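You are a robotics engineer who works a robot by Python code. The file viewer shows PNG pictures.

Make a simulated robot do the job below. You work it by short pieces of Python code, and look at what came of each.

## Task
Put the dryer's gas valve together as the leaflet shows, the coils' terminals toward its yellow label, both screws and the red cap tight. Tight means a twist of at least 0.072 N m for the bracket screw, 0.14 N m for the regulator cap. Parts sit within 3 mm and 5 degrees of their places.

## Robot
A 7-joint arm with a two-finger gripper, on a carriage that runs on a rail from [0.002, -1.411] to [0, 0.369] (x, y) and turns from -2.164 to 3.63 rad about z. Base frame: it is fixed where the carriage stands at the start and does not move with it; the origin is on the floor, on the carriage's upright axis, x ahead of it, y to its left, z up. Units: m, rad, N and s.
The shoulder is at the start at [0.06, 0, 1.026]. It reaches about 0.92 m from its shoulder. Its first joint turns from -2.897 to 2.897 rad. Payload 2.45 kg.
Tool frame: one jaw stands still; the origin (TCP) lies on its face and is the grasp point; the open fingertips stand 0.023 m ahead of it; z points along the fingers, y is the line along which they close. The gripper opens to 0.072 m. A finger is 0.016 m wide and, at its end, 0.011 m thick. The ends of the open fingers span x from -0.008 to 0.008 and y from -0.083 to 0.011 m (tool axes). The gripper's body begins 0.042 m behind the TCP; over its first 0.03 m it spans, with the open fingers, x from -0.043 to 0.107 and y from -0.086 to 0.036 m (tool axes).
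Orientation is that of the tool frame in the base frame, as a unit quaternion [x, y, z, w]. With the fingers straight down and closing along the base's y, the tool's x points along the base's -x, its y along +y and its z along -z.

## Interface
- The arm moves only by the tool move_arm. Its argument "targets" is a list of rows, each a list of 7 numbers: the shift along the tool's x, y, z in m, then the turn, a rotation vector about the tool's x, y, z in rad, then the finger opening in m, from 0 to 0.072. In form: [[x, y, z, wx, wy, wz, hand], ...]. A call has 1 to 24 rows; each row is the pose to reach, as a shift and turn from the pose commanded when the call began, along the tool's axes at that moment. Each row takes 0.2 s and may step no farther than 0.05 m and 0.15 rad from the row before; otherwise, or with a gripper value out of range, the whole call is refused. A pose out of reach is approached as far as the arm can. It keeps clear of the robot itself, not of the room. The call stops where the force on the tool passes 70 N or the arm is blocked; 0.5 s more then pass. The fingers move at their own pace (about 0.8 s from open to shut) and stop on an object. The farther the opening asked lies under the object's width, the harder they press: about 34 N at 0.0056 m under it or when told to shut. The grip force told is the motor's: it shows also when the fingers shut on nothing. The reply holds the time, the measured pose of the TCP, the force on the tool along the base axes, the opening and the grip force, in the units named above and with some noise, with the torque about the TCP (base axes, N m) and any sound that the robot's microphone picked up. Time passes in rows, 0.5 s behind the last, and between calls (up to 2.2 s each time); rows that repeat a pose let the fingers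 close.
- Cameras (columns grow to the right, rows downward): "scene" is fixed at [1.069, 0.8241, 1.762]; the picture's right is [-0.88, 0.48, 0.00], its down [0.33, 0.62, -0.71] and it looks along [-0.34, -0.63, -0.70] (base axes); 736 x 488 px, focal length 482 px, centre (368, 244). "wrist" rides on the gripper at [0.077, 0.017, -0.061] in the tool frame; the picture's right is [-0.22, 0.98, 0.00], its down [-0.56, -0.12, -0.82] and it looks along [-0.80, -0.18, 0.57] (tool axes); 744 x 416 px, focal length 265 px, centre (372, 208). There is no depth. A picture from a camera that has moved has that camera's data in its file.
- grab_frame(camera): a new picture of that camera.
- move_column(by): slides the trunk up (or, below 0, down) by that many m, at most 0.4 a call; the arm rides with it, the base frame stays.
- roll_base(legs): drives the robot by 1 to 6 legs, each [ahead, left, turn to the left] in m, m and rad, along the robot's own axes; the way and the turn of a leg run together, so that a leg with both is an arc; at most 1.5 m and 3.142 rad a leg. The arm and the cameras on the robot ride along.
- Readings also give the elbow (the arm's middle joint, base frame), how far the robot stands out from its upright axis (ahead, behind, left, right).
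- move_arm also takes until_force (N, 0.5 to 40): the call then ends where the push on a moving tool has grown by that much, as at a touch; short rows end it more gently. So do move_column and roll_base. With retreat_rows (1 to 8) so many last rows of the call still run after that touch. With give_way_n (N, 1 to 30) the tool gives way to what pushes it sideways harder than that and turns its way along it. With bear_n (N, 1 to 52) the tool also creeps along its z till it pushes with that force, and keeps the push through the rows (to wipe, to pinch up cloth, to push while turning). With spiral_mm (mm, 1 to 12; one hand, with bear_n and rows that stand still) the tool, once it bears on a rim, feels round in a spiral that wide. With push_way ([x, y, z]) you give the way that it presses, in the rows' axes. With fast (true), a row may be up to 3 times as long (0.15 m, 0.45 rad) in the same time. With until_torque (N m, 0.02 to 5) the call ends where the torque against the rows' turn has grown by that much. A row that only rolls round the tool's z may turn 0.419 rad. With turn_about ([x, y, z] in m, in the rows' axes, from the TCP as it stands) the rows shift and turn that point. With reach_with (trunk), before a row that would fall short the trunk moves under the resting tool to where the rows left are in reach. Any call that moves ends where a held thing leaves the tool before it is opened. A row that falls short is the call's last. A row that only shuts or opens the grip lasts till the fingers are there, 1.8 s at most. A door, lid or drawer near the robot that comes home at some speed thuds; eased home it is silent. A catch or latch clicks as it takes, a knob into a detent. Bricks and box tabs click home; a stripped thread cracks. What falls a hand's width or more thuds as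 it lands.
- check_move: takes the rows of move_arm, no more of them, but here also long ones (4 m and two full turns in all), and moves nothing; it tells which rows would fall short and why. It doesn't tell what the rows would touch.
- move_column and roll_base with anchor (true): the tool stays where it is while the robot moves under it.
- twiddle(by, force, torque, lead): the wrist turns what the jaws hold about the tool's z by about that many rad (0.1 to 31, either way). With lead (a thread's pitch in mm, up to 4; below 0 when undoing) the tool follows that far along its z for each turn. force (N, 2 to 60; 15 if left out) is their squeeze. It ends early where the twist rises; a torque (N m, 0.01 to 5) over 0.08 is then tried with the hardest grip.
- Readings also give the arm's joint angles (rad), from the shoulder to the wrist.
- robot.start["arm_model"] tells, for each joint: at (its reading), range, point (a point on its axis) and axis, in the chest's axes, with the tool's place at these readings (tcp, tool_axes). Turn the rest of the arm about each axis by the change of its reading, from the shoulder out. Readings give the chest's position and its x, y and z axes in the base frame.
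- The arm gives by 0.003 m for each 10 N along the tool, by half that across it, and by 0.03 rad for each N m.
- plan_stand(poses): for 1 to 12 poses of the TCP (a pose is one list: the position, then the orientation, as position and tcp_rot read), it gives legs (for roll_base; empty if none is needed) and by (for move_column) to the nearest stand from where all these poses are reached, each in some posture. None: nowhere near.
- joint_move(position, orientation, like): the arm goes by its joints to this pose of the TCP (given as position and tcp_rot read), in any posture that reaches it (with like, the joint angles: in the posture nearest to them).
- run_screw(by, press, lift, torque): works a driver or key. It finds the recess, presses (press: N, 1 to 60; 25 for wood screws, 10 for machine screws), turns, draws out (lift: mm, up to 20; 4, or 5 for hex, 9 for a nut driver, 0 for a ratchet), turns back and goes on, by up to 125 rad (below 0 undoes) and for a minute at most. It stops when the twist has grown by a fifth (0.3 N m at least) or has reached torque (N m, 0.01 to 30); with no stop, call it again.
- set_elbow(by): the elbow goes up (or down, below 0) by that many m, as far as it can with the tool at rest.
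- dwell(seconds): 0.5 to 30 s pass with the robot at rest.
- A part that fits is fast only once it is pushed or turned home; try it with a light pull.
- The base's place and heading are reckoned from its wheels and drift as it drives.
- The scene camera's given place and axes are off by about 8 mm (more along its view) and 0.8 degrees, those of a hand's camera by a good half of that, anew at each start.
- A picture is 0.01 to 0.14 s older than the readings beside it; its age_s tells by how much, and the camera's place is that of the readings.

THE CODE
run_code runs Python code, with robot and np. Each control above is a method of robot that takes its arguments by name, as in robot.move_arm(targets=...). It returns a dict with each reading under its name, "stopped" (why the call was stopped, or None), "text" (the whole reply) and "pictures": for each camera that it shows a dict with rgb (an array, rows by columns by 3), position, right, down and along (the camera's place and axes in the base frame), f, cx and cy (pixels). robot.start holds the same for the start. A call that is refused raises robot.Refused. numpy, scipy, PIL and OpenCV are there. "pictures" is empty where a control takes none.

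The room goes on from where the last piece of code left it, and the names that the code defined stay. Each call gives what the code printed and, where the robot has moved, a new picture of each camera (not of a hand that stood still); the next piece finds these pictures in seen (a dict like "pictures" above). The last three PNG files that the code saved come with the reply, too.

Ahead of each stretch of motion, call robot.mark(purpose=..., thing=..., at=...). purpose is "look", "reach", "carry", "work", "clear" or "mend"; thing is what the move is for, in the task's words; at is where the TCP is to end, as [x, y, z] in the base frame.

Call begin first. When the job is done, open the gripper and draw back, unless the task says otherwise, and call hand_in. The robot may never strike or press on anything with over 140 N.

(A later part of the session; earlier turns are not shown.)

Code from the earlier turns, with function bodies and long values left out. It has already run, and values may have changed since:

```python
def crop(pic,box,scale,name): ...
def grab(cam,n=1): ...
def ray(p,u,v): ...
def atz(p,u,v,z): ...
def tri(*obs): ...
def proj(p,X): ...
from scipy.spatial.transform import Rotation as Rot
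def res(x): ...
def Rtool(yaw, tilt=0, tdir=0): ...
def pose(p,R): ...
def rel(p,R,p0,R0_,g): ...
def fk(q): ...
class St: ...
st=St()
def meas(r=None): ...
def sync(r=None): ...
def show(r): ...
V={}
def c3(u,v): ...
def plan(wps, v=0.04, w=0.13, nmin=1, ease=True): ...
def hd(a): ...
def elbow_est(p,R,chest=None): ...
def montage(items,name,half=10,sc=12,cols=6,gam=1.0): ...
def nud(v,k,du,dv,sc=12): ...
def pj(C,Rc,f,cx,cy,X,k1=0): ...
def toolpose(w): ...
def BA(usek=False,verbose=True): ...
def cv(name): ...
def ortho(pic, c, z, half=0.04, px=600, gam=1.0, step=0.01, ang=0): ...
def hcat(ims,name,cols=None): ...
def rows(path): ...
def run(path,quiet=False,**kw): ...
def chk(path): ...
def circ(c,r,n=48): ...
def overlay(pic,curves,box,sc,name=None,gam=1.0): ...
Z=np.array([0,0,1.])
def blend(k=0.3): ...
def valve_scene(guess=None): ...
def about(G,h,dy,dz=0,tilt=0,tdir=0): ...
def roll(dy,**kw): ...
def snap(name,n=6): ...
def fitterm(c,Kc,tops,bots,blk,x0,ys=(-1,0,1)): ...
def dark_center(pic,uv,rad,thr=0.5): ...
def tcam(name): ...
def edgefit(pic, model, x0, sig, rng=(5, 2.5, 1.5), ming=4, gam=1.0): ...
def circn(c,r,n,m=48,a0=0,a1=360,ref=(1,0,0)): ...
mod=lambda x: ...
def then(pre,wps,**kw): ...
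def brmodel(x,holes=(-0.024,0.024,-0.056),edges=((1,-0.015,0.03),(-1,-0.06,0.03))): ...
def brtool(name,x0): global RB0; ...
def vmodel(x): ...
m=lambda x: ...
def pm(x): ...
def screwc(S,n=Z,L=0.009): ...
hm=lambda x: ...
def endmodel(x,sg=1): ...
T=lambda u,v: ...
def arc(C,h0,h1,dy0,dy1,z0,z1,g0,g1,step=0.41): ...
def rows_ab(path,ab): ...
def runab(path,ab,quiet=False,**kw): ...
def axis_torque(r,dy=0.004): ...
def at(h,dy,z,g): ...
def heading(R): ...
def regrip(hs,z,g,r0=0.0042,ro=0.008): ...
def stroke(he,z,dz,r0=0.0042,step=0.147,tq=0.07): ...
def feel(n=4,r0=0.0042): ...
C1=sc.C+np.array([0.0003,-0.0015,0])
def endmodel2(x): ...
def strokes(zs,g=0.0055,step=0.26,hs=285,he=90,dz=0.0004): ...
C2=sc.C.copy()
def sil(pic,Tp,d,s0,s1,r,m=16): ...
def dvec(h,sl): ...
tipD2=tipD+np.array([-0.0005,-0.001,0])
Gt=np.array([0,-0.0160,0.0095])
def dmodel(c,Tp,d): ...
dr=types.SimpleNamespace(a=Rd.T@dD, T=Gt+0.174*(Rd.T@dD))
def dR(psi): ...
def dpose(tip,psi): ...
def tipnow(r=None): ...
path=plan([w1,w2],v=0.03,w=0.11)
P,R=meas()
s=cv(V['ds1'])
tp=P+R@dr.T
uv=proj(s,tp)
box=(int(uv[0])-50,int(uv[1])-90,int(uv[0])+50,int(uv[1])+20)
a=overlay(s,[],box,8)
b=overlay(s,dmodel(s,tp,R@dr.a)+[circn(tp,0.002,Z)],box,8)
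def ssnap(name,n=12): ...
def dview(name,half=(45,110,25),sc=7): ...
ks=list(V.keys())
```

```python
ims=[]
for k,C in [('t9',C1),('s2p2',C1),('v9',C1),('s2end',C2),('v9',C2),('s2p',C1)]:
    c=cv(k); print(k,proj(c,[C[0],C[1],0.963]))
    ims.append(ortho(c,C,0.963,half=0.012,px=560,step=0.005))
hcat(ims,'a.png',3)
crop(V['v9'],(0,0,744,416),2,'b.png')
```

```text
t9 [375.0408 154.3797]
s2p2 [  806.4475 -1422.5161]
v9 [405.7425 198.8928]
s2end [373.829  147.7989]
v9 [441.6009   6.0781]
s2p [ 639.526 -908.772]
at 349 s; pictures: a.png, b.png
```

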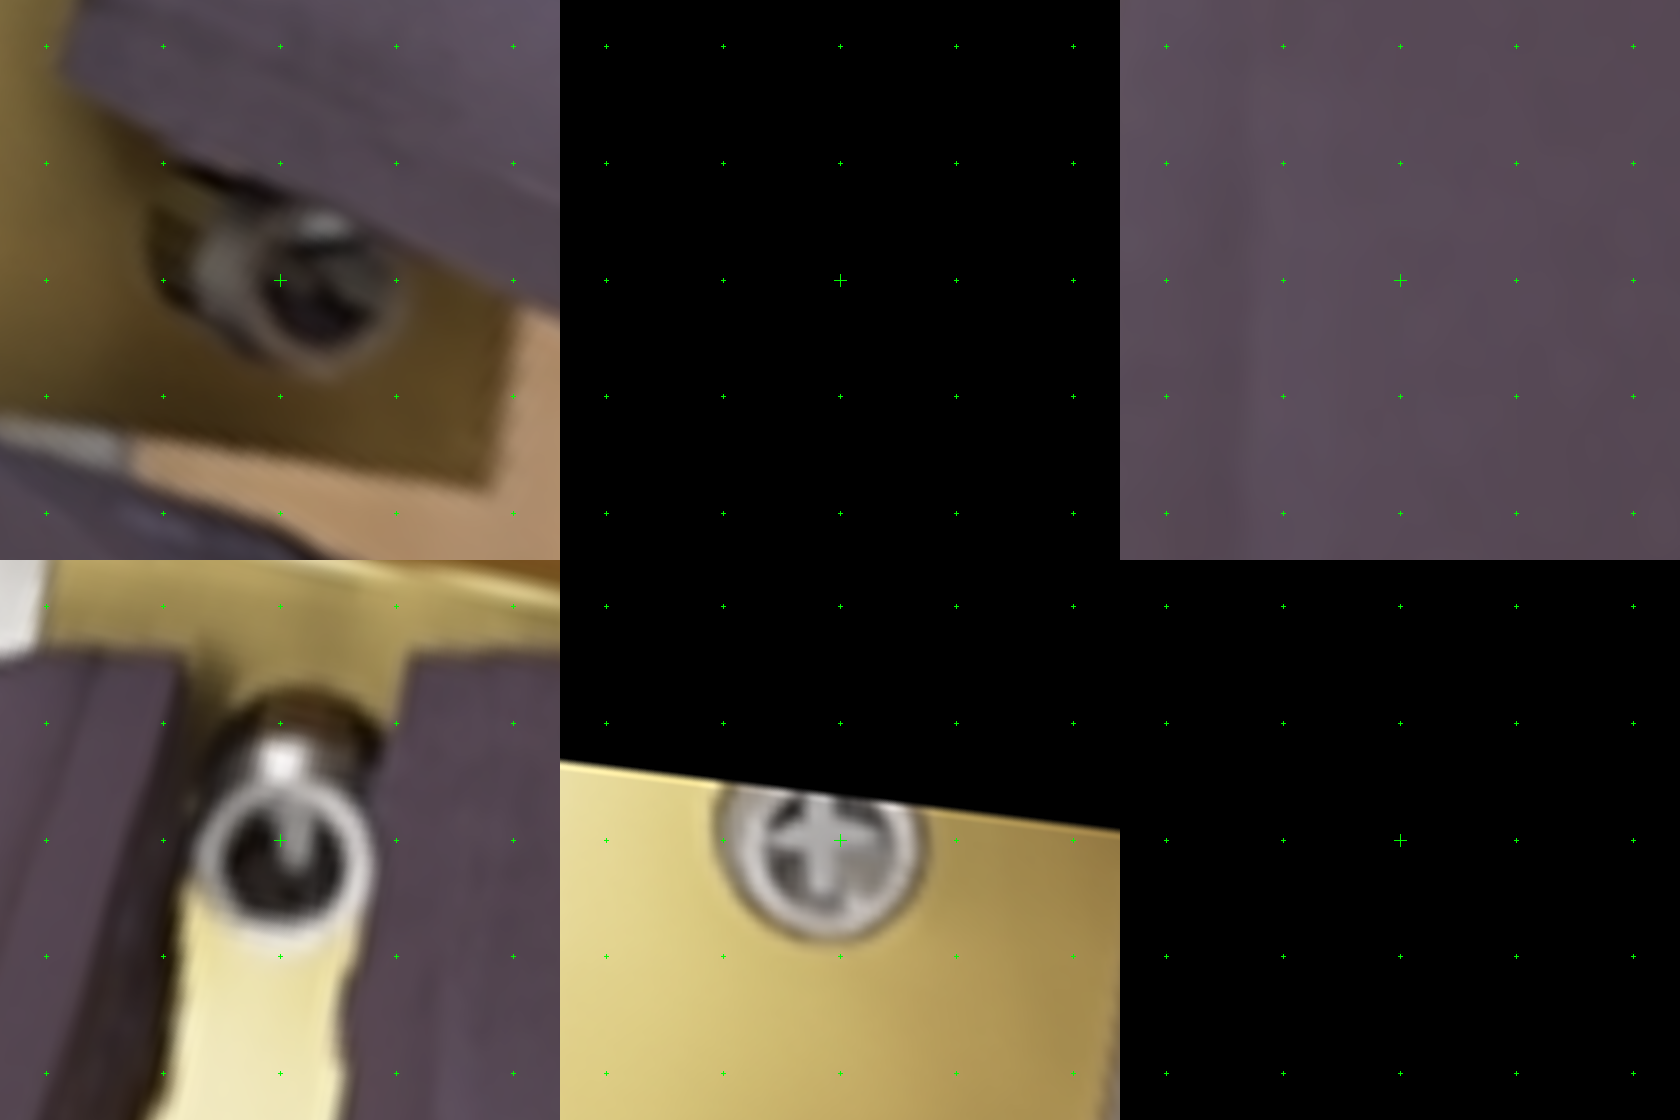

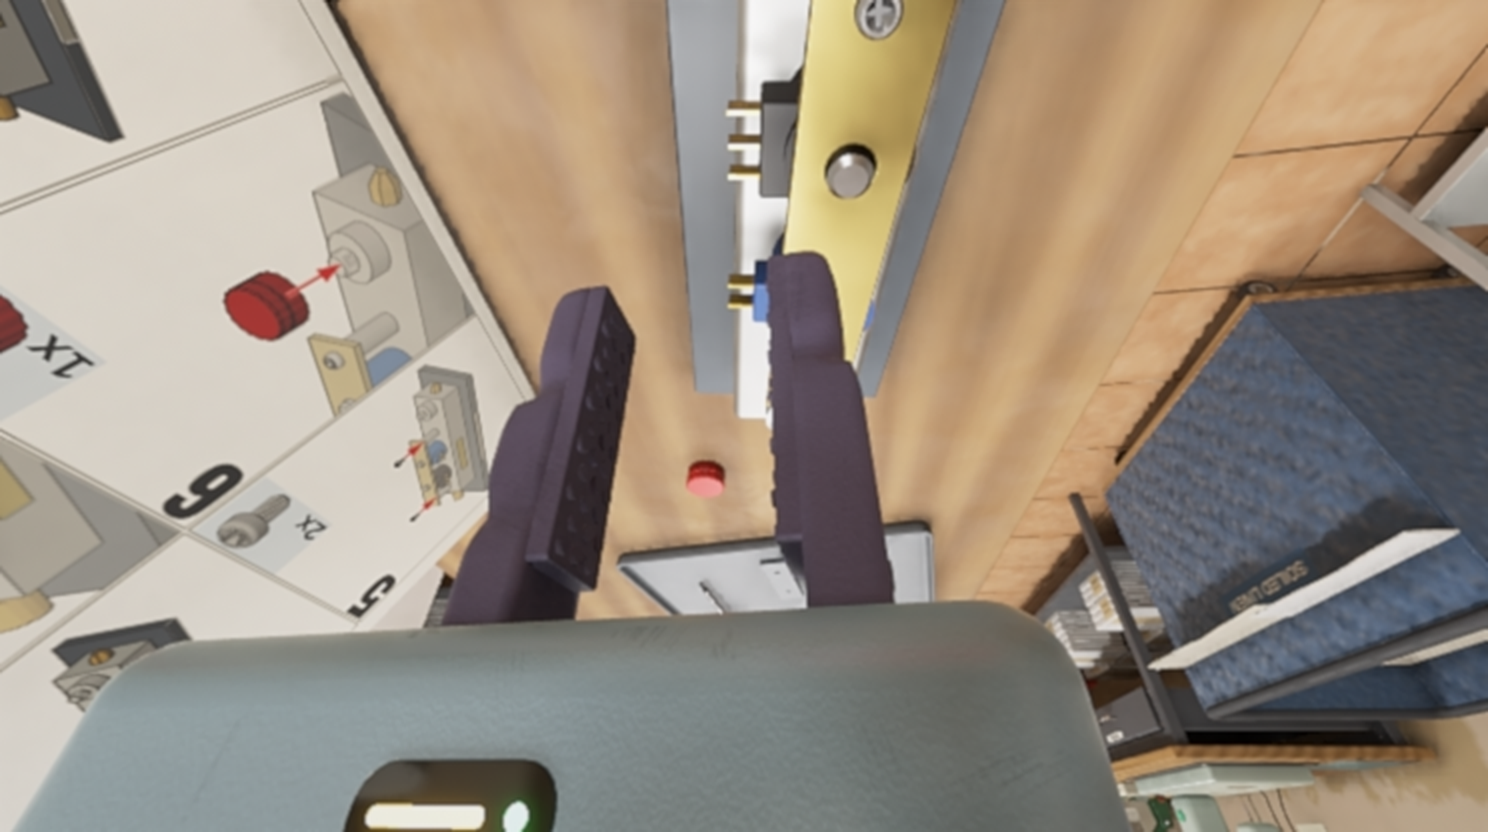

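```python
c=tcam('dg'); o,d=ray(c,329.3,226.8)
e1=np.array([dr.a[2],0,-dr.a[0]]); e2=np.array([0,1.,0])
oo=o-dr.T; A=np.array([d@e1,d@e2]); B=np.array([oo@e1,oo@e2])
t=np.min(np.roots([A@A,2*A@B,B@B-0.0162**2])); X=oo+t*d
print('hole az (from camera side toward tool +y)',np.degrees(np.arctan2(X@e2,X@e1)),'s',X@dr.a)
ims=[]
for k in V:
    w=V[k]
    if w['f']<400 and 'P' in w and not k.startswith('ds'):
        c=cv(k); D=tipD2-c['position']; uv=proj(c,tipD2)
        if D@c['along']>0 and 10<uv[0]<734 and 10<uv[1]<406 and np.linalg.norm(D)<0.26: print(k,np.linalg.norm(D),uv); ims.append((k,c,uv))
montage(ims,'a.png',half=16,sc=12,cols=4)
hcat([ortho(cv('t9'),C1+[0.0015,-0.0003,0],0.963,half=0.007,px=700,step=0.005,gam=0.5)],'b.png')
```

```text
hole az (from camera side toward tool +y) -6.95511193594873 s -0.19139599188493225
kg0 0.24774496951548067 [502.4965 315.5375]
kg 0.24867861565859253 [503.924 315.822]
at 349 s; pictures: a.png, b.png
```

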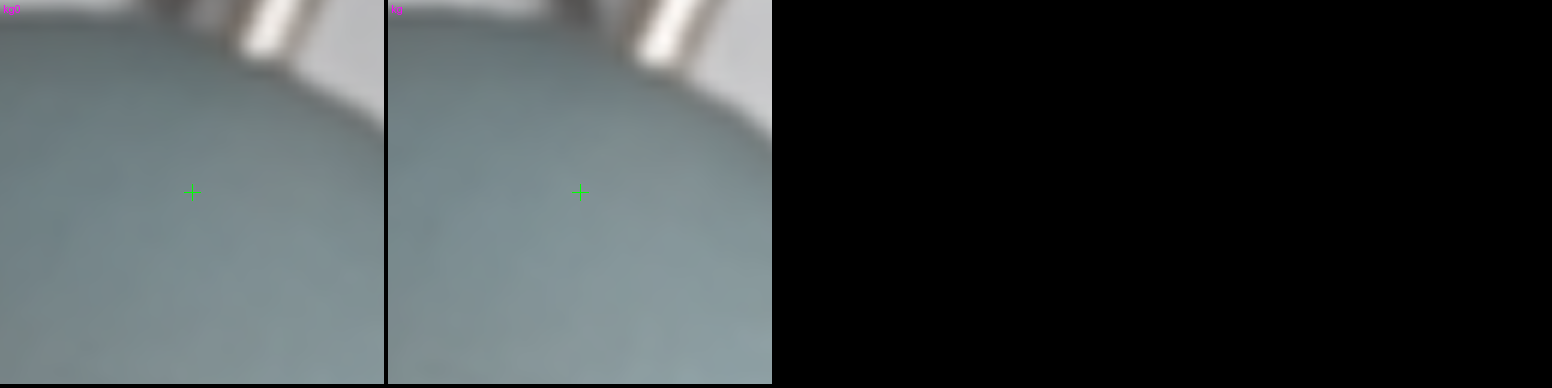

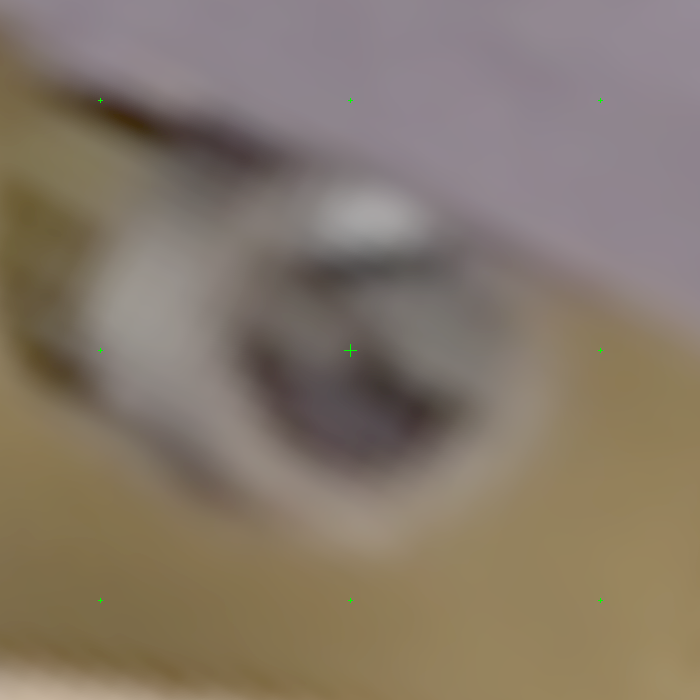

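```python
for C,hs in [(C1,[215,240,255,265,275,285,240,200,160,140,125,110,100]),(C2,[215,240,265,275,285,300,240,200,160,140,125,110])]:
    pth=[dpose([C[0],C[1],0.964],h) for h in hs]
    print(robot.check_move(targets=rows(pth))['text']); print([(h,elbow_est(p,R)[0],round(elbow_est(p,R)[1][2],3)) for h,(p,R,g) in zip(hs,pth)])
# tip blob and screw heads in the scene picture
s=cv(V['S9']); 
montage([('S9 1',s,proj(s,[C1[0],C1[1],0.963])),('S9 2',s,proj(s,[C2[0],C2[1],0.963])),('ds2 1',V['ds2'],proj(s,[C1[0],C1[1],0.963])),('ds2 2',V['ds2'],proj(s,[C2[0],C2[1],0.963])),('tip',V['ds2'],proj(s,V['ds2']['P']+V['ds2']['R']@dr.T))],'a.png',half=8,sc=30,cols=3)
print(proj(s,[C1[0],C1[1],0.963]),proj(s,[C2[0],C2[1],0.963]))
```

```text
every row is in reach
[(215, np.float64(0.607), np.float64(1.412)), (240, np.float64(0.638), np.float64(1.388)), (255, np.float64(0.663), np.float64(1.365)), (265, np.float64(0.681), np.float64(1.346)), (275, np.float64(0.699), np.float64(1.322)), (285, np.float64(0.717), np.float64(1.29)), (240, np.float64(0.638), np.float64(1.388)), (200, np.float64(0.597), np.float64(1.419)), (160, np.float64(0.61), np.float64(1.41)), (140, np.float64(0.636), np.float64(1.39)), (125, np.float64(0.66), np.float64(1.368)), (110, np.float64(0.687), np.float64(1.338)), (100, np.float64(0.705), np.float64(1.311))]
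would fall short: row 6 (row 6: the arm is stretched; short by 0.003 m and 0.175 rad; another posture of the arm reaches the last pose; with reach_with the robot looks for a place from which the rows are in reach)
[(215, np.float64(0.626), np.float64(1.398)), (240, np.float64(0.651), np.float64(1.377)), (265, np.float64(0.69), np.float64(1.334)), (275, np.float64(0.708), np.float64(1.306)), (285, np.float64(0.726), np.float64(1.265)), (300, np.float64(0.753), np.float64(1.212)), (240, np.float64(0.651), np.float64(1.377)), (200, np.float64(0.621), np.float64(1.402)), (160, np.float64(0.646), np.float64(1.381)), (140, np.float64(0.676), np.float64(1.351)), (125, np.float64(0.702), np.float64(1.316)), (110, np.float64(0.729), np.float64(1.252))]
[410.3607 335.5926] [435.0447 384.652 ]
at 349 s; pictures: scene, wrist, a.png
```

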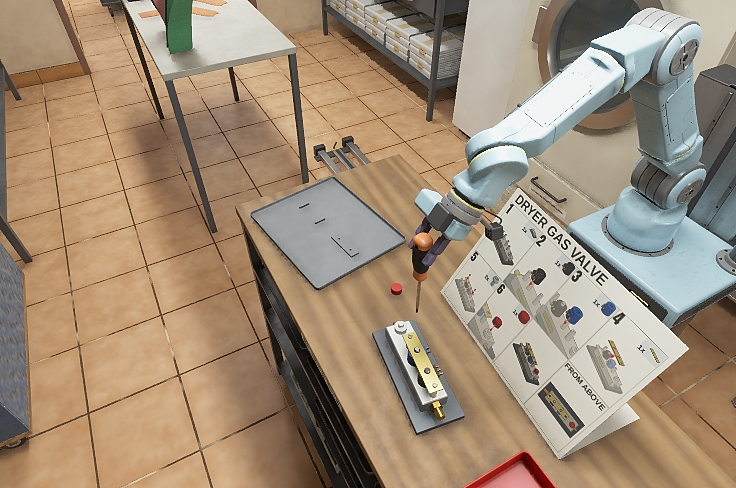

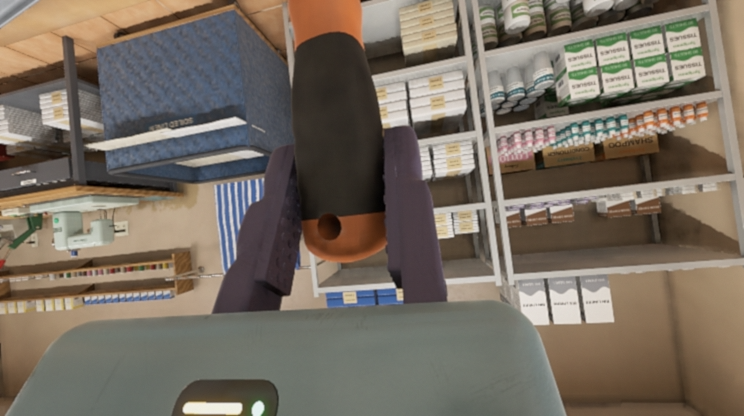

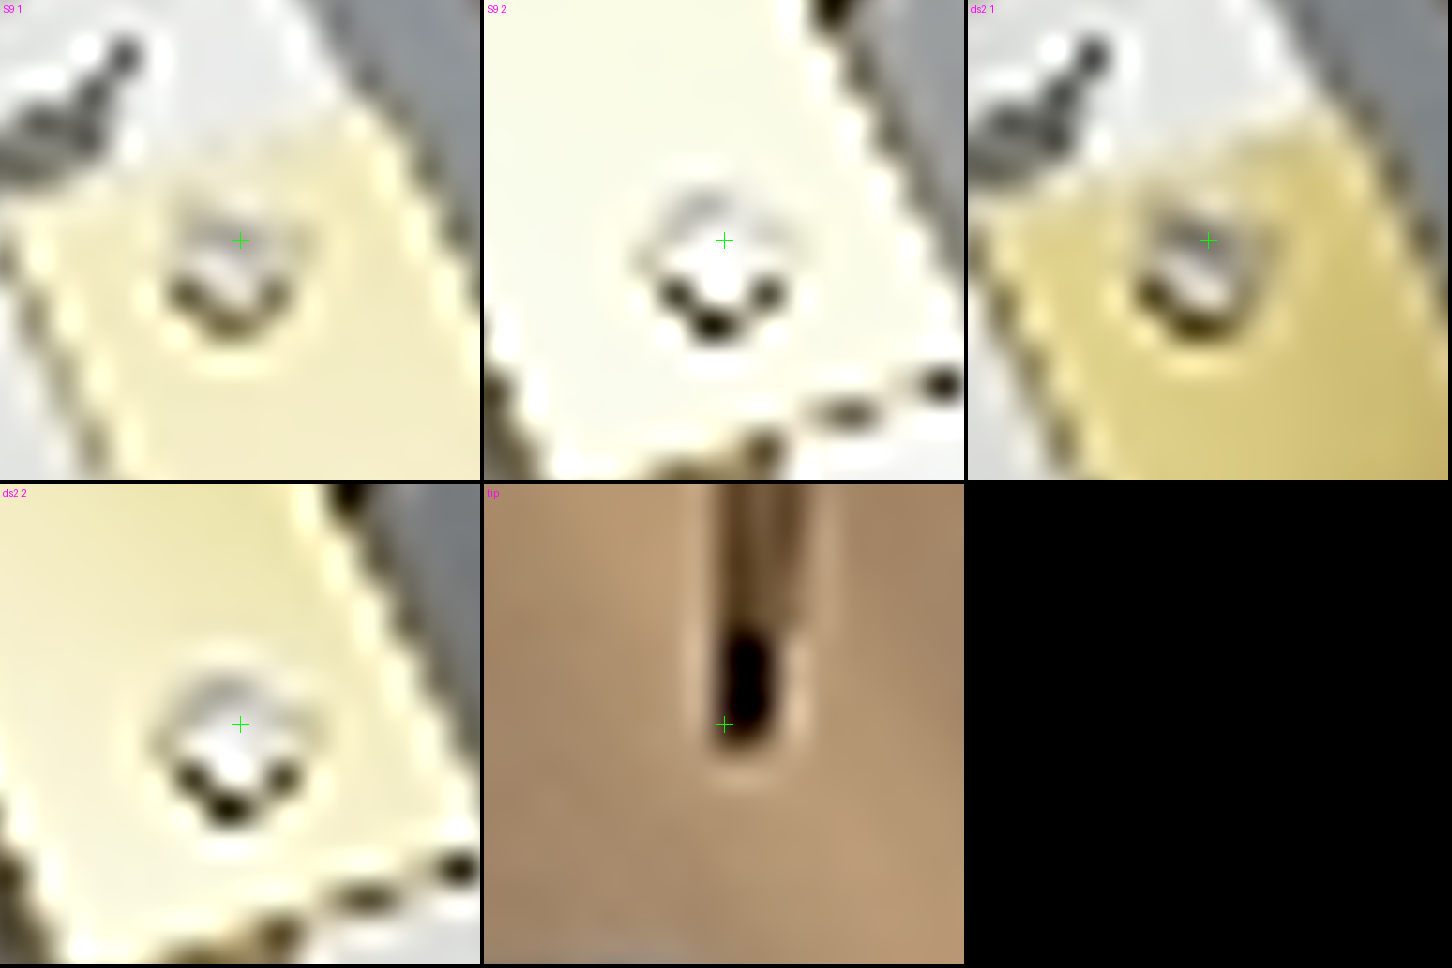

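```python
def dpath(t0,t1,h0,h1,step=0.13,nmin=1):
    n=max(nmin,int(np.ceil(abs(np.radians(h1-h0))/step))); return [dpose(np.array(t0)+(np.array(t1)-t0)*s,h0+(h1-h0)*s) for s in np.arange(1,n+1)/n]
t0=st.P+st.R@dr.T; t1=np.array([0.7322,0.3717,0.971])
path=dpath(t0,t1,180,260)
robot.mark(purpose='carry',thing='screwdriver to the first bracket screw',at=[float(v) for v in path[-1][0]])
r=runab(path,dr.T); dr.h=260
ssnap('ds3'); dview('ds3')
q=V['ds3']; s=cv(q)
montage([('tip',q,proj(s,q['P']+q['R']@dr.T)),('tipc',q,proj(s,q['Pc']+q['Rc']@dr.T))],'b.png',half=10,sc=30,cols=2)
```

```text
t 352.3 stop: None | p [0.715, 0.3698, 1.1549] F [0.4, -1.0, -1.3] M [0.01, -0.01, 0.0] g 0.0323 33.9
   q [0.473, 0.923, 0.787, 1.03, -0.443, 1.454, -1.778] elb [0.3736, 0.2311, 1.3288] chest [-0.0001, 0.3657, 1.107] base [0.0005, 0.3648, -0.002]
    ["joints allow a turn about the tool's z of: [6.109, -1.396]"]
tip [0.731  0.3725 0.973 ] [411.0197 332.7186]
at 352 s; pictures: scene, wrist, a.png, b.png
```

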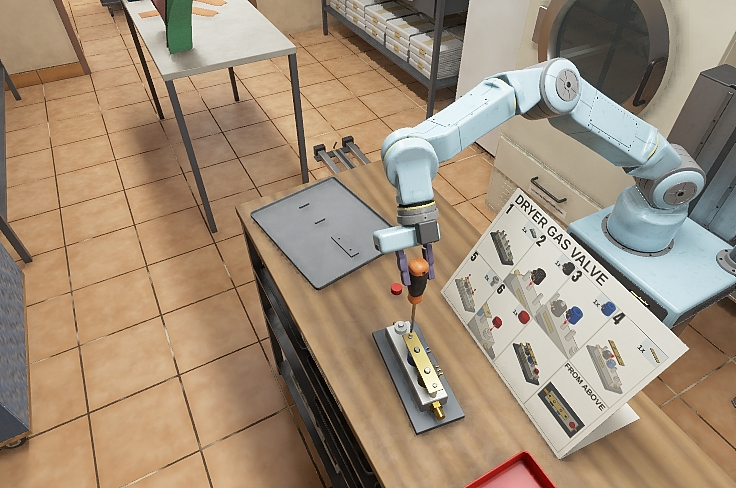

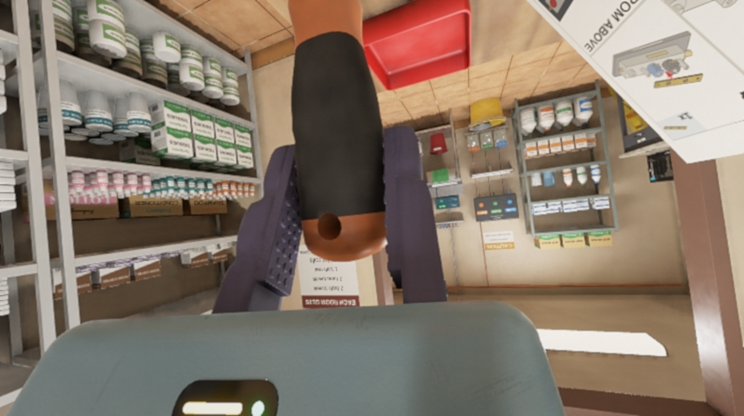

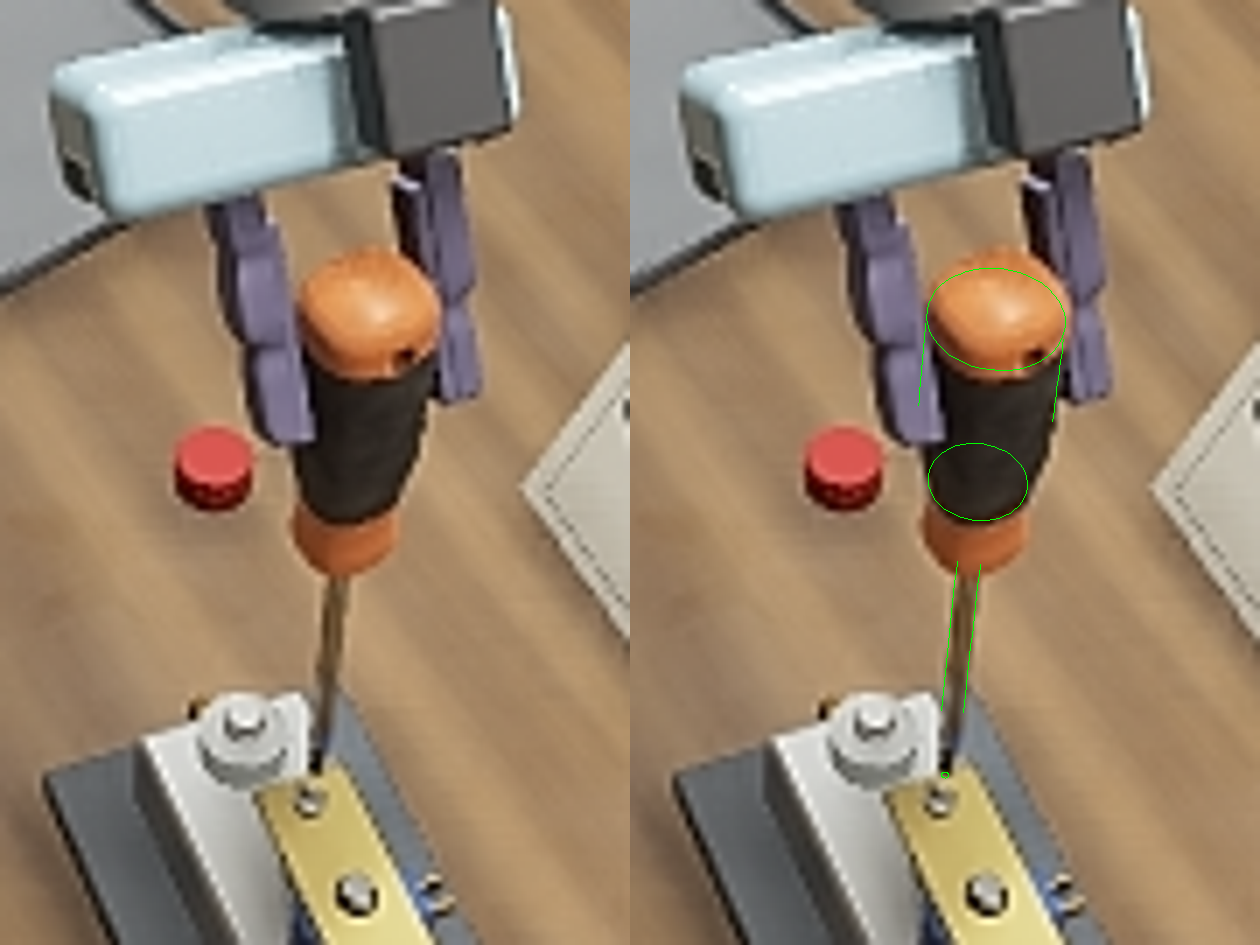

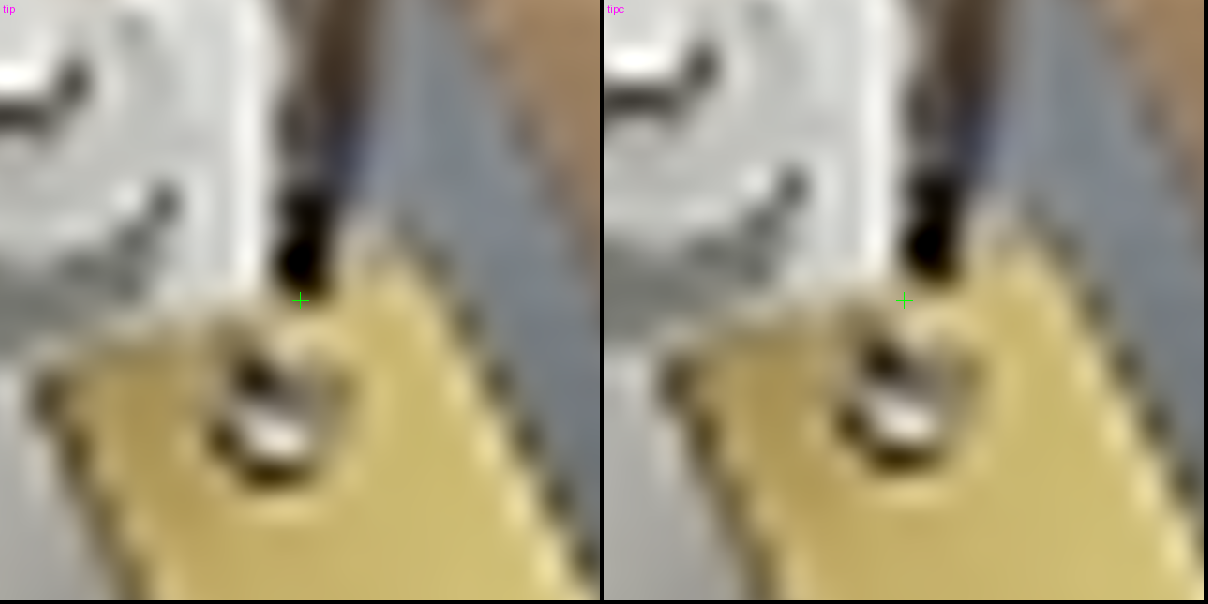

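```python
from scipy.optimize import least_squares
from scipy.ndimage import map_coordinates
ps=[robot.grab_frame(camera='wrist') for i in range(4)]
print([p['pictures']['wrist']['position'] for p in ps], list(ps[0].keys()))
def samp(im,u,v): return np.stack([map_coordinates(im[...,k],[v-0.5,u-0.5],order=3,mode='nearest') for k in range(3)],-1)
qa,qb=V['ds2'],V['ds3']; s=cv(qa)
for nm,sd,off,rad in [('cap',0.195,(0,-3),(11,7)),('collar',0.115,(0,3),(9,8)),('shaft',0.06,(0,0),(3,6))]:
    Xt=dr.T-sd*dr.a; ua=proj(s,qa['P']+qa['R']@Xt); ub=proj(s,qb['P']+qb['R']@Xt)
    k=((qa['P']+qa['R']@Xt-s['position'])@s['along'])/((qb['P']+qb['R']@Xt-s['position'])@s['along'])
    g=np.array([(x+off[0],y+off[1]) for x in np.arange(-rad[0],rad[0]+.1,0.5) for y in np.arange(-rad[1],rad[1]+.1,0.5) if (x/rad[0])**2+(y/rad[1])**2<=1])
    x0,y0=360,200
    A=samp(qa['flt'][y0:360,x0:470],ua[0]+g[:,0]-x0,ua[1]+g[:,1]-y0)
    f=lambda p:(samp(qb['flt'][y0:360,x0:470],ub[0]+k*g[:,0]+p[0]-x0,ub[1]+k*g[:,1]+p[1]-y0)*(1+p[2])-A).ravel()
    o=least_squares(f,[0,0,0],diff_step=None,x_scale=[1,1,0.1],loss='soft_l1',f_scale=10); print(nm,ua,ub,round(k,3),o.x)
print('cmd-vs-meas',qa['P']-qa['Pc'],Rot.from_matrix(qa['R']@qa['Rc'].T).as_rotvec(),qb['P']-qb['Pc'],Rot.from_matrix(qb['R']@qb['Rc'].T).as_rotvec())
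print(atz(s,411.05,332.1,0.973),atz(s,410.1,335.6,0.963),atz(s,416.8,312.55,1.0001))
np.set_printoptions(linewidth=200)
print(qa['flt'][305:316,412:422].mean(-1).round().astype(int)); print(qb['flt'][325:340,406:416].mean(-1).round().astype(int)); print(qa['flt'][325:340,406:416].mean(-1).round().astype(int))
```

```text
[array([0.6805, 0.2781, 1.1631]), array([0.6805, 0.2781, 1.1631]), array([0.6805, 0.2781, 1.1631]), array([0.6805, 0.2781, 1.1631])] ['stopped', 'text', 'taken', 'pictures']
cap [423.9853 240.4708] [418.5532 265.0837] 1.004 [ 3.1958  2.14   -0.0159]
collar [420.5066 272.5383] [415.1692 295.465 ] 1.003 [ 0.1544  0.2206 -0.0652]
shaft [418.368  292.2529] [413.0906 314.1259] 1.003 [ 0.1917 -2.542  -0.0388]
cmd-vs-meas [-0.0005  0.0001  0.0007] [ 0.0007  0.0028 -0.0009] [-0.0006  0.0016  0.0021] [-0.004   0.003  -0.0027]
[0.7302 0.3713 0.973 ] [0.7319 0.3718 0.963 ] [0.7076 0.353  1.0001]
[[151 151 154 156  67  84  75 154 134 133]
 [149 153 156 157  61  79  90 156 137 134]
 [148 152 156 159  65  78 108 155 141 137]
 [145 149 156 165  49  71 111 156 142 138]
 [143 145 154 172  12  12 163 154 144 141]
 [142 144 153 164  14  12 162 154 147 143]
 [141 143 151 160  10  13 184 152 147 146]
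 [139 145 150 145  59  92 168 151 148 148]
 [138 141 146 154 164 164 158 151 150 149]
 [137 140 144 146 149 152 154 154 152 149]
 [137 139 138 143 145 148 150 152 155 151]]
[[185 213 210 231 147  69  52 100 138 130]
 [193 208 211 234  93  75  51 107 138 130]
 [192 192 208 234  95  71  63 119 141 132]
 [185 212 206 232 126  81  73 133 137 131]
 [101 215 203 228  70  20  88 142 132 137]
 [155 210 202 231  85  12 138 166 118 133]
 [164 206 201 230  14  12 157 149 148 102]
 [197 199 207 198  96  49 155 169 184 140]
 [160 172 137 154 170 180 175 166 170 176]
 [129 141 110  97 177 160 175 166 166 175]
 [133 146 120  32  91 121 117 172 166 169]
 [135 129 118 150 126 121 132 173 165 167]
 [138 153  52 158 219 145 153 170 165 165]
 [140 147 140  51  53 116 173 167 165 167]
 [141 141 154 161 180 174 165 166 166 168]]
[[219 231 230 233 249 154 124 137 135 134]
 [220 231 231 230 237 229 117 132 134 134]
 [224 217 230 230 231 248 159 124 134 134]
 [221 239 231 229 229 237 231 121 128 134]
 [ 73 247 230 229 229 232 248 168 120 134]
 [183 245 230 229 228 229 238 231 121 128]
 [207 237 230 228 230 233 237 214 195 109]
 [246 232 232 217 222 192 184 181 196 161]
 [211 220 201 206 200 192 189 179 187 201]
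 [193 199 165 170 210 191 193 180 181 186]
 [193 205 156 112 121 156 153 184 182 180]
 [193 188 161 199 158 150 160 189 176 177]
 [193 210  65 155 216 130 179 181 174 174]
 [192 200 200  68  67 141 197 179 173 172]
 [190 190 196 209 203 192 184 177 172 171]]
at 352 s; pictures: none, as the robot has not moved
```

```python
dr.T=dr.T+0.0011*e1+0.0007*e2
def ctip(): return st.P+st.R@dr.T
t0=ctip(); t1=t0+[0.0015,0.0002,-0.008]; print(t0,t1)
path=dpath(t0,t1,260,260,nmin=2)
robot.mark(purpose='carry',thing='screwdriver into the first bracket screw',at=[float(v) for v in path[-1][0]-0.005*Z])
r=runab(path,dr.T)
def tview(name,box=None):
    q=ssnap(name); s=cv(q); tp=q['P']+q['R']@dr.T; uv=proj(s,tp); print('tip',tp,'cmd',ctip(),uv)
    montage([('tip',q,uv)],'b.png',half=10,sc=30,cols=1)
    u0,v0=int(uv[0])-5,int(uv[1])-7; print('cols from',u0,'rows from',v0); print(q['flt'][v0:v0+13,u0:u0+11].mean(-1).round().astype(int))
tview('ds4')
```

```text
[0.7313 0.3707 0.971 ] [0.7328 0.3709 0.963 ]
t 353.1 stop: None | p [0.7175, 0.3703, 1.1457] F [0.5, 0.0, -0.6] M [-0.04, 0.01, -0.01] g 0.0323 33.6
   q [0.471, 0.935, 0.785, 1.033, -0.442, 1.436, -1.777] elb [0.3772, 0.2304, 1.3292] chest [-0.0, 0.3658, 1.107] base [0.0005, 0.3648, -0.002]
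    ["joints allow a turn about the tool's z of: [6.109, -1.396]"]
tip [0.7325 0.3716 0.9642] cmd [0.7328 0.3709 0.963 ] [409.8308 335.3075]
cols from 404 rows from 328
[[192 196 185 213 229  96  64  81 165 118 130]
 [197 210 102 218 225  98  62  73 209 134 130]
 [177 111 156 214 228  97  54 107 220 178 113]
 [119 119 175 211 229  95  53 136 206 165 165]
 [123 116 215 215 243  97  16 132 188 176 191]
 [147 195 175 180 143  10  11 131 186 171 177]
 [131 120 125 138 128  10  17 180 188 173 173]
 [136 131 130 144 126  48  41 146 130 178 172]
 [140 131 133 126 115 140 140 126 139 180 170]
 [141 135 136 150  49 154 215 140 155 174 169]
 [145 139 137 144 131 100  76 124 177 170 168]
 [ 97 141 139 140 150 153 173 175 168 167 168]
 [ 98 151 148 143 151 156 156 158 164 167 168]]
at 353 s; pictures: scene, wrist, b.png
```

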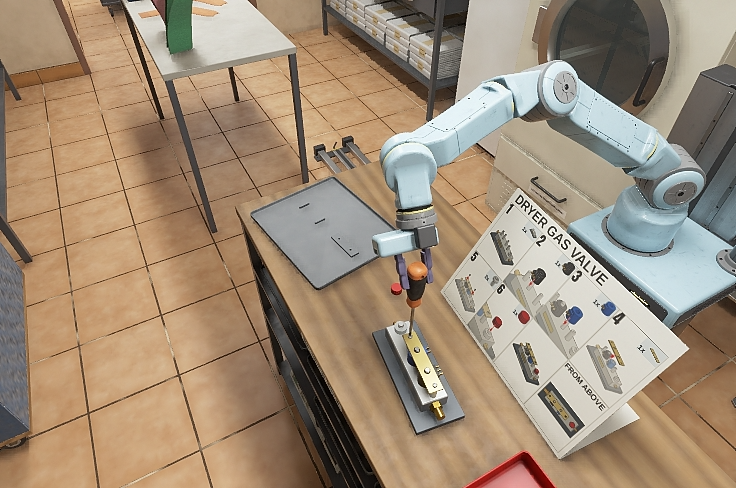

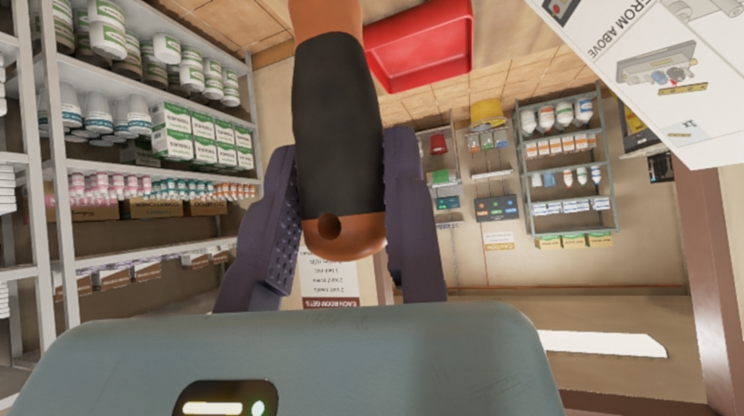

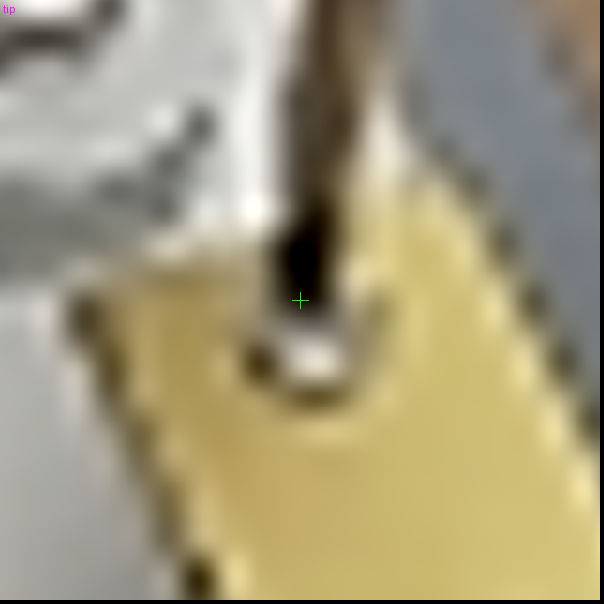

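```python
t0=ctip(); t1=t0+[-0.0003,0.0001,-0.001]; t2=t1-0.005*Z
path=dpath(t0,t1,260,260)+dpath(t1,t2,260,260,nmin=4)
robot.mark(purpose='work',thing='first bracket screw',at=[float(v) for v in path[-1][0]])
r=runab(path,dr.T,until_force=8)
tview('ds5')
def slip(name,ref='dw1'):
    A=V[ref]['rgb'].astype(float); B=V[name]['rgb'].astype(float); out=[]
    for (u0,u1,v0,v1) in [(305,355,22,50),(312,375,205,245)]:
        f=lambda I:(I[...,0]-I[...,2])/(I.sum(-1)+30)
        a=f(A); b=f(B); uu,vv=np.meshgrid(np.arange(u0,u1),np.arange(v0,v1))
        o=least_squares(lambda p:(map_coordinates(b[:300,250:420],[vv+p[1],uu+p[0]-250],order=3)*(1+p[2])+p[3]-a[v0:v1,u0:u1]).ravel(),[0,0,0,0]); out.append(o.x[:2].round(2))
    return out
print(slip('ds4w'),slip('ds5w'))
```

```text
t 354.3 stop: None | p [0.7152, 0.3701, 1.1439] F [1.4, 1.4, 5.8] M [0.04, -0.11, -0.01] g 0.0323 33.6
   q [0.478, 0.934, 0.789, 1.051, -0.433, 1.415, -1.775] elb [0.3748, 0.2302, 1.3282] chest [-0.0005, 0.3657, 1.1071] base [0.0005, 0.3648, -0.002]
    ["joints allow a turn about the tool's z of: [6.109, -1.396]"]
tip [0.7324 0.372  0.9626] cmd [0.7325 0.371  0.957 ] [409.9342 335.8636]
cols from 404 rows from 328
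[[189 195 184 208 217 151  64  54 105 129 130]
 [195 209 104 213 214 132  60  60 115 132 133]
 [174 113 150 205 213  82  58 119 159 155 114]
 [119 120 167 197 217  90  53  98 154 141 163]
 [124 119 201 202 229  91  68 131 159 173 193]
 [149 179 162 164 137  31   5 116 190 174 177]
 [119 127 125 137 149  16   6 115 194 172 172]
 [137 132 130 143 130   8   5 140 145 175 172]
 [141 132 132 125 119 128  65 118 129 180 169]
 [142 134 135 149  49 187 221 148 156 173 166]
 [145 138 136 141 137  90  47 116 169 168 166]
 [ 95 140 136 138 146 158 171 168 165 164 164]
 [ 97 154 145 141 147 152 153 156 161 163 163]]
[array([-0.41, -0.29]), array([ 0.38, -0.18])] [array([-0.45, -0.3 ]), array([ 0.4 , -0.18])]
at 354 s; pictures: scene, wrist, b.png
```

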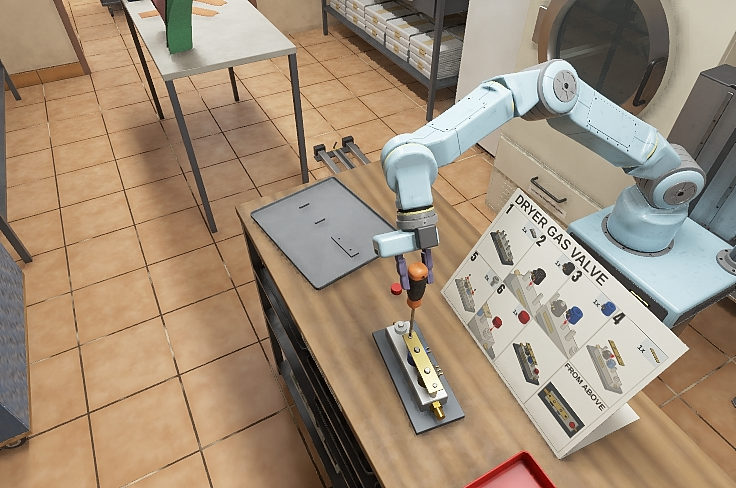

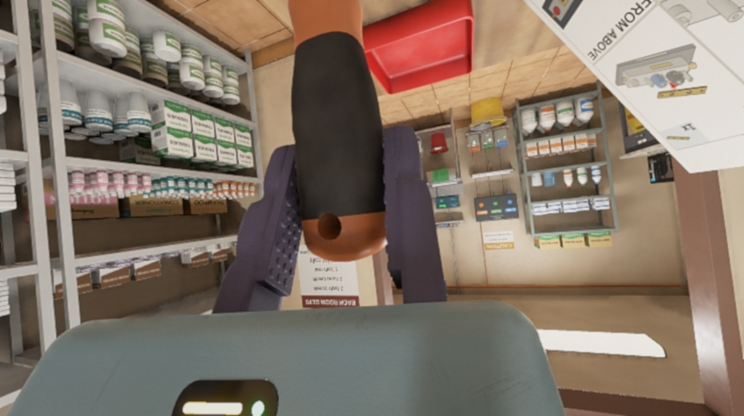

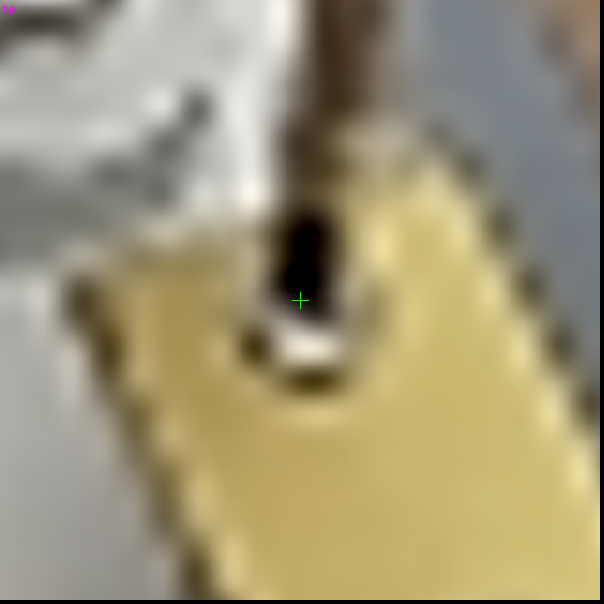

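```python
def dtorque(r):
    P,R=meas(r); F=np.array(r['force']); M=np.array(r['moment']); a=R@dr.a
    return float(-(M-np.cross(R@Gt,F))@a)
def dturn(h1,dt=(0,0,0),step=0.07,tq=0.08):
    t0=ctip(); t1=t0+np.array(dt); h0=dr.h; path=dpath(t0,t1,h0,h1,step=step)
    kw=dict(until_torque=tq) if tq else {}
    r=runab(path,dr.T,**kw); dr.h=h1
    if r['stopped']:
        P,R=meas(); dr.h=heading(R); st.P,st.R,_=dpose(t0+(t1-t0)*(h0-dr.h)/(h0-h1),dr.h)
    print('h',round(dr.h,1),round(heading(meas()[1]),1),'T',round(dtorque(r),3),'tip',tipnow(),'cmd',ctip()); return r
r=dturn(225,dt=(0,0.0003,0.0003))
tview('ds6'); print(slip('ds6w','ds5w'))
```

```text
t 356.7 stop: None | p [0.7186, 0.3796, 1.1435] F [-0.3, 1.1, 2.3] M [0.06, -0.26, 0.0] g 0.0323 33.9
   q [0.447, 0.744, 0.632, 1.361, -0.188, 0.826, -1.063] elb [0.338, 0.2532, 1.3848] chest [-0.0005, 0.3657, 1.1069] base [0.0005, 0.3648, -0.002]
    ["joints allow a turn about the tool's z of: [5.236, -2.443]"]
h 225 224.7 T -0.014 tip [0.7336 0.3722 0.9617] cmd [0.7325 0.3713 0.9573]
tip [0.7334 0.3726 0.9624] cmd [0.7325 0.3713 0.9573] [409.6476 336.353 ]
cols from 404 rows from 329
[[227 244  76 245 251 116  47  76 251 176 128]
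 [213 101 176 240 251 147  45  71 250 229 122]
 [114 110 200 232 253 100  27  77 251 216 190]
 [119 105 246 229 254 100  41  69 173 170 197]
 [154 211 201 209 182  10  36  24 220 179 185]
 [187 187 180 192 170   8  52  57 219 178 180]
 [181 177 178 195 164  11  35 111 159 181 180]
 [183 176 179 174 157 166 128 127 133 189 174]
 [190 176 178 193  53 143 214 151 172 175 170]
 [197 182 177 185 174  61  61 140 188 171 169]
 [111 185 174 174 178 186 179 175 170 167 167]
 [139 191 177 172 167 165 165 161 165 165 165]
 [183 133 183 170 166 163 160 159 166 164 165]]
[array([-0.32, -0.45]), array([0.28, 0.19])]
at 357 s; pictures: scene, wrist, b.png
```

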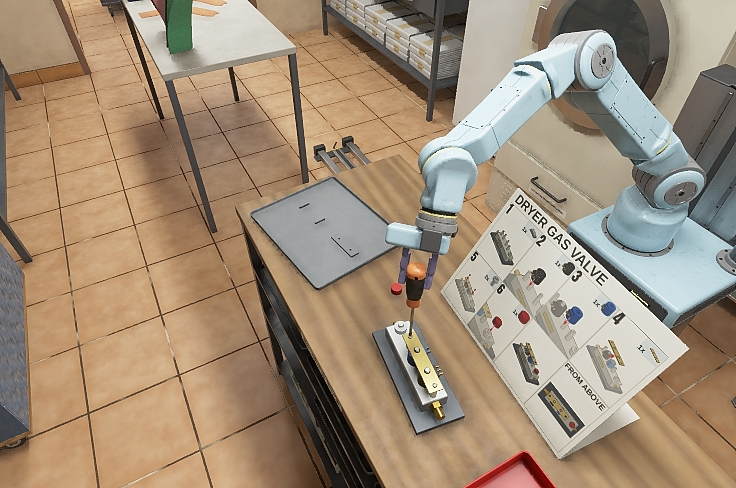

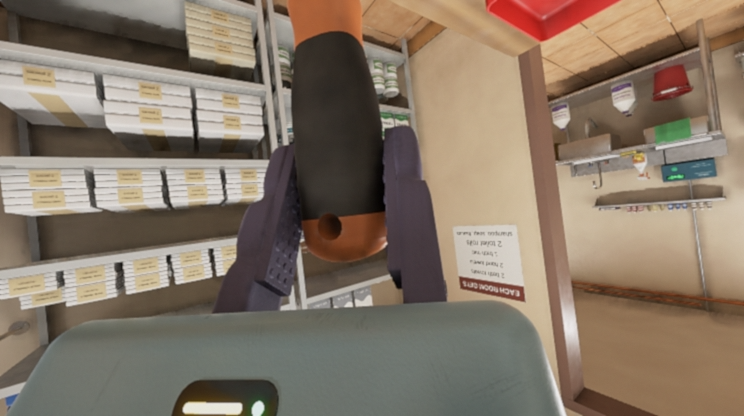

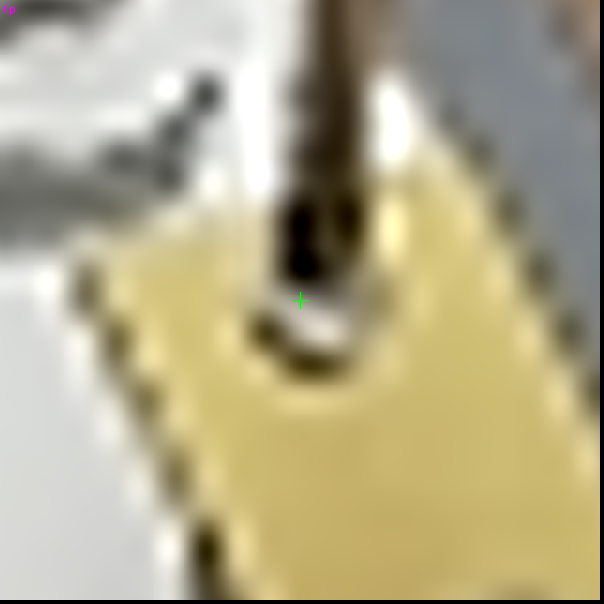

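```python
def tipF(r,F0=(0.3,-0.3,-0.9)):
    P,R=meas(r); rt=R@dr.T; M=np.array(r['moment']); Fz=r['force'][2]
    return np.array([(M[1]+rt[0]*Fz)/rt[2],(rt[1]*Fz-M[0])/rt[2],Fz-F0[2]])
r=dturn(195,dt=(0.001,0.0004,-0.003)); print('tipF',tipF(r))
tview('ds7'); print(slip('ds7w'))
```

```text
t 358.2 stop: stopped in row 6: the torque grew by the amount asked; the commanded pose is now the measured one | p [0.7211, 0.3817, 1.1436] F [-0.3, -0.7, -0.1] M [-0.06, 0.02, 0.01] g 0.0323 33.7
   q [0.346, 0.675, 0.483, 1.433, -0.143, 0.663, -0.754] elb [0.3293, 0.2862, 1.4003] chest [-0.0004, 0.3657, 1.1069] base [0.0005, 0.3647, -0.002]
    ["joints allow a turn about the tool's z of: [4.712, -2.793]", 'stopped in row 6: the torque grew by the amount asked; the commanded pose is now the measured one']
h 210.0 210.0 T 0.022 tip [0.7332 0.3716 0.9617] cmd [0.733  0.3715 0.9558]
tipF [-0.1033 -0.3354  0.8   ]
tip [0.733  0.3722 0.9622] cmd [0.733  0.3715 0.9558] [409.7503 336.2231]
cols from 404 rows from 329
[[233 253  72 250 255  84  59  69 255 188 126]
 [222 100 180 246 255 101  53  69 252 238 121]
 [113 108 204 235 255  94  45  76 250 221 197]
 [117 103 251 234 255  85  52  80 203 181 207]
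 [160 218 207 208 176  31  36  20 225 190 194]
 [181 183 179 193 178  32  33 116 224 190 191]
 [190 179 179 194 162  21  21 104 169 192 189]
 [190 176 178 176 158 153  80 121 152 194 187]
 [193 177 177 200  40 119 211 157 183 188 183]
 [195 179 175 185 183  57  86 156 193 183 181]
 [116 183 172 173 175 187 184 181 178 179 180]
 [144 188 173 172 166 165 164 169 173 176 178]
 [183 130 177 168 165 164 163 163 174 175 177]]
[array([-0.67, -0.8 ]), array([0.68, 0.  ])]
at 358 s; pictures: scene, wrist, b.png
```

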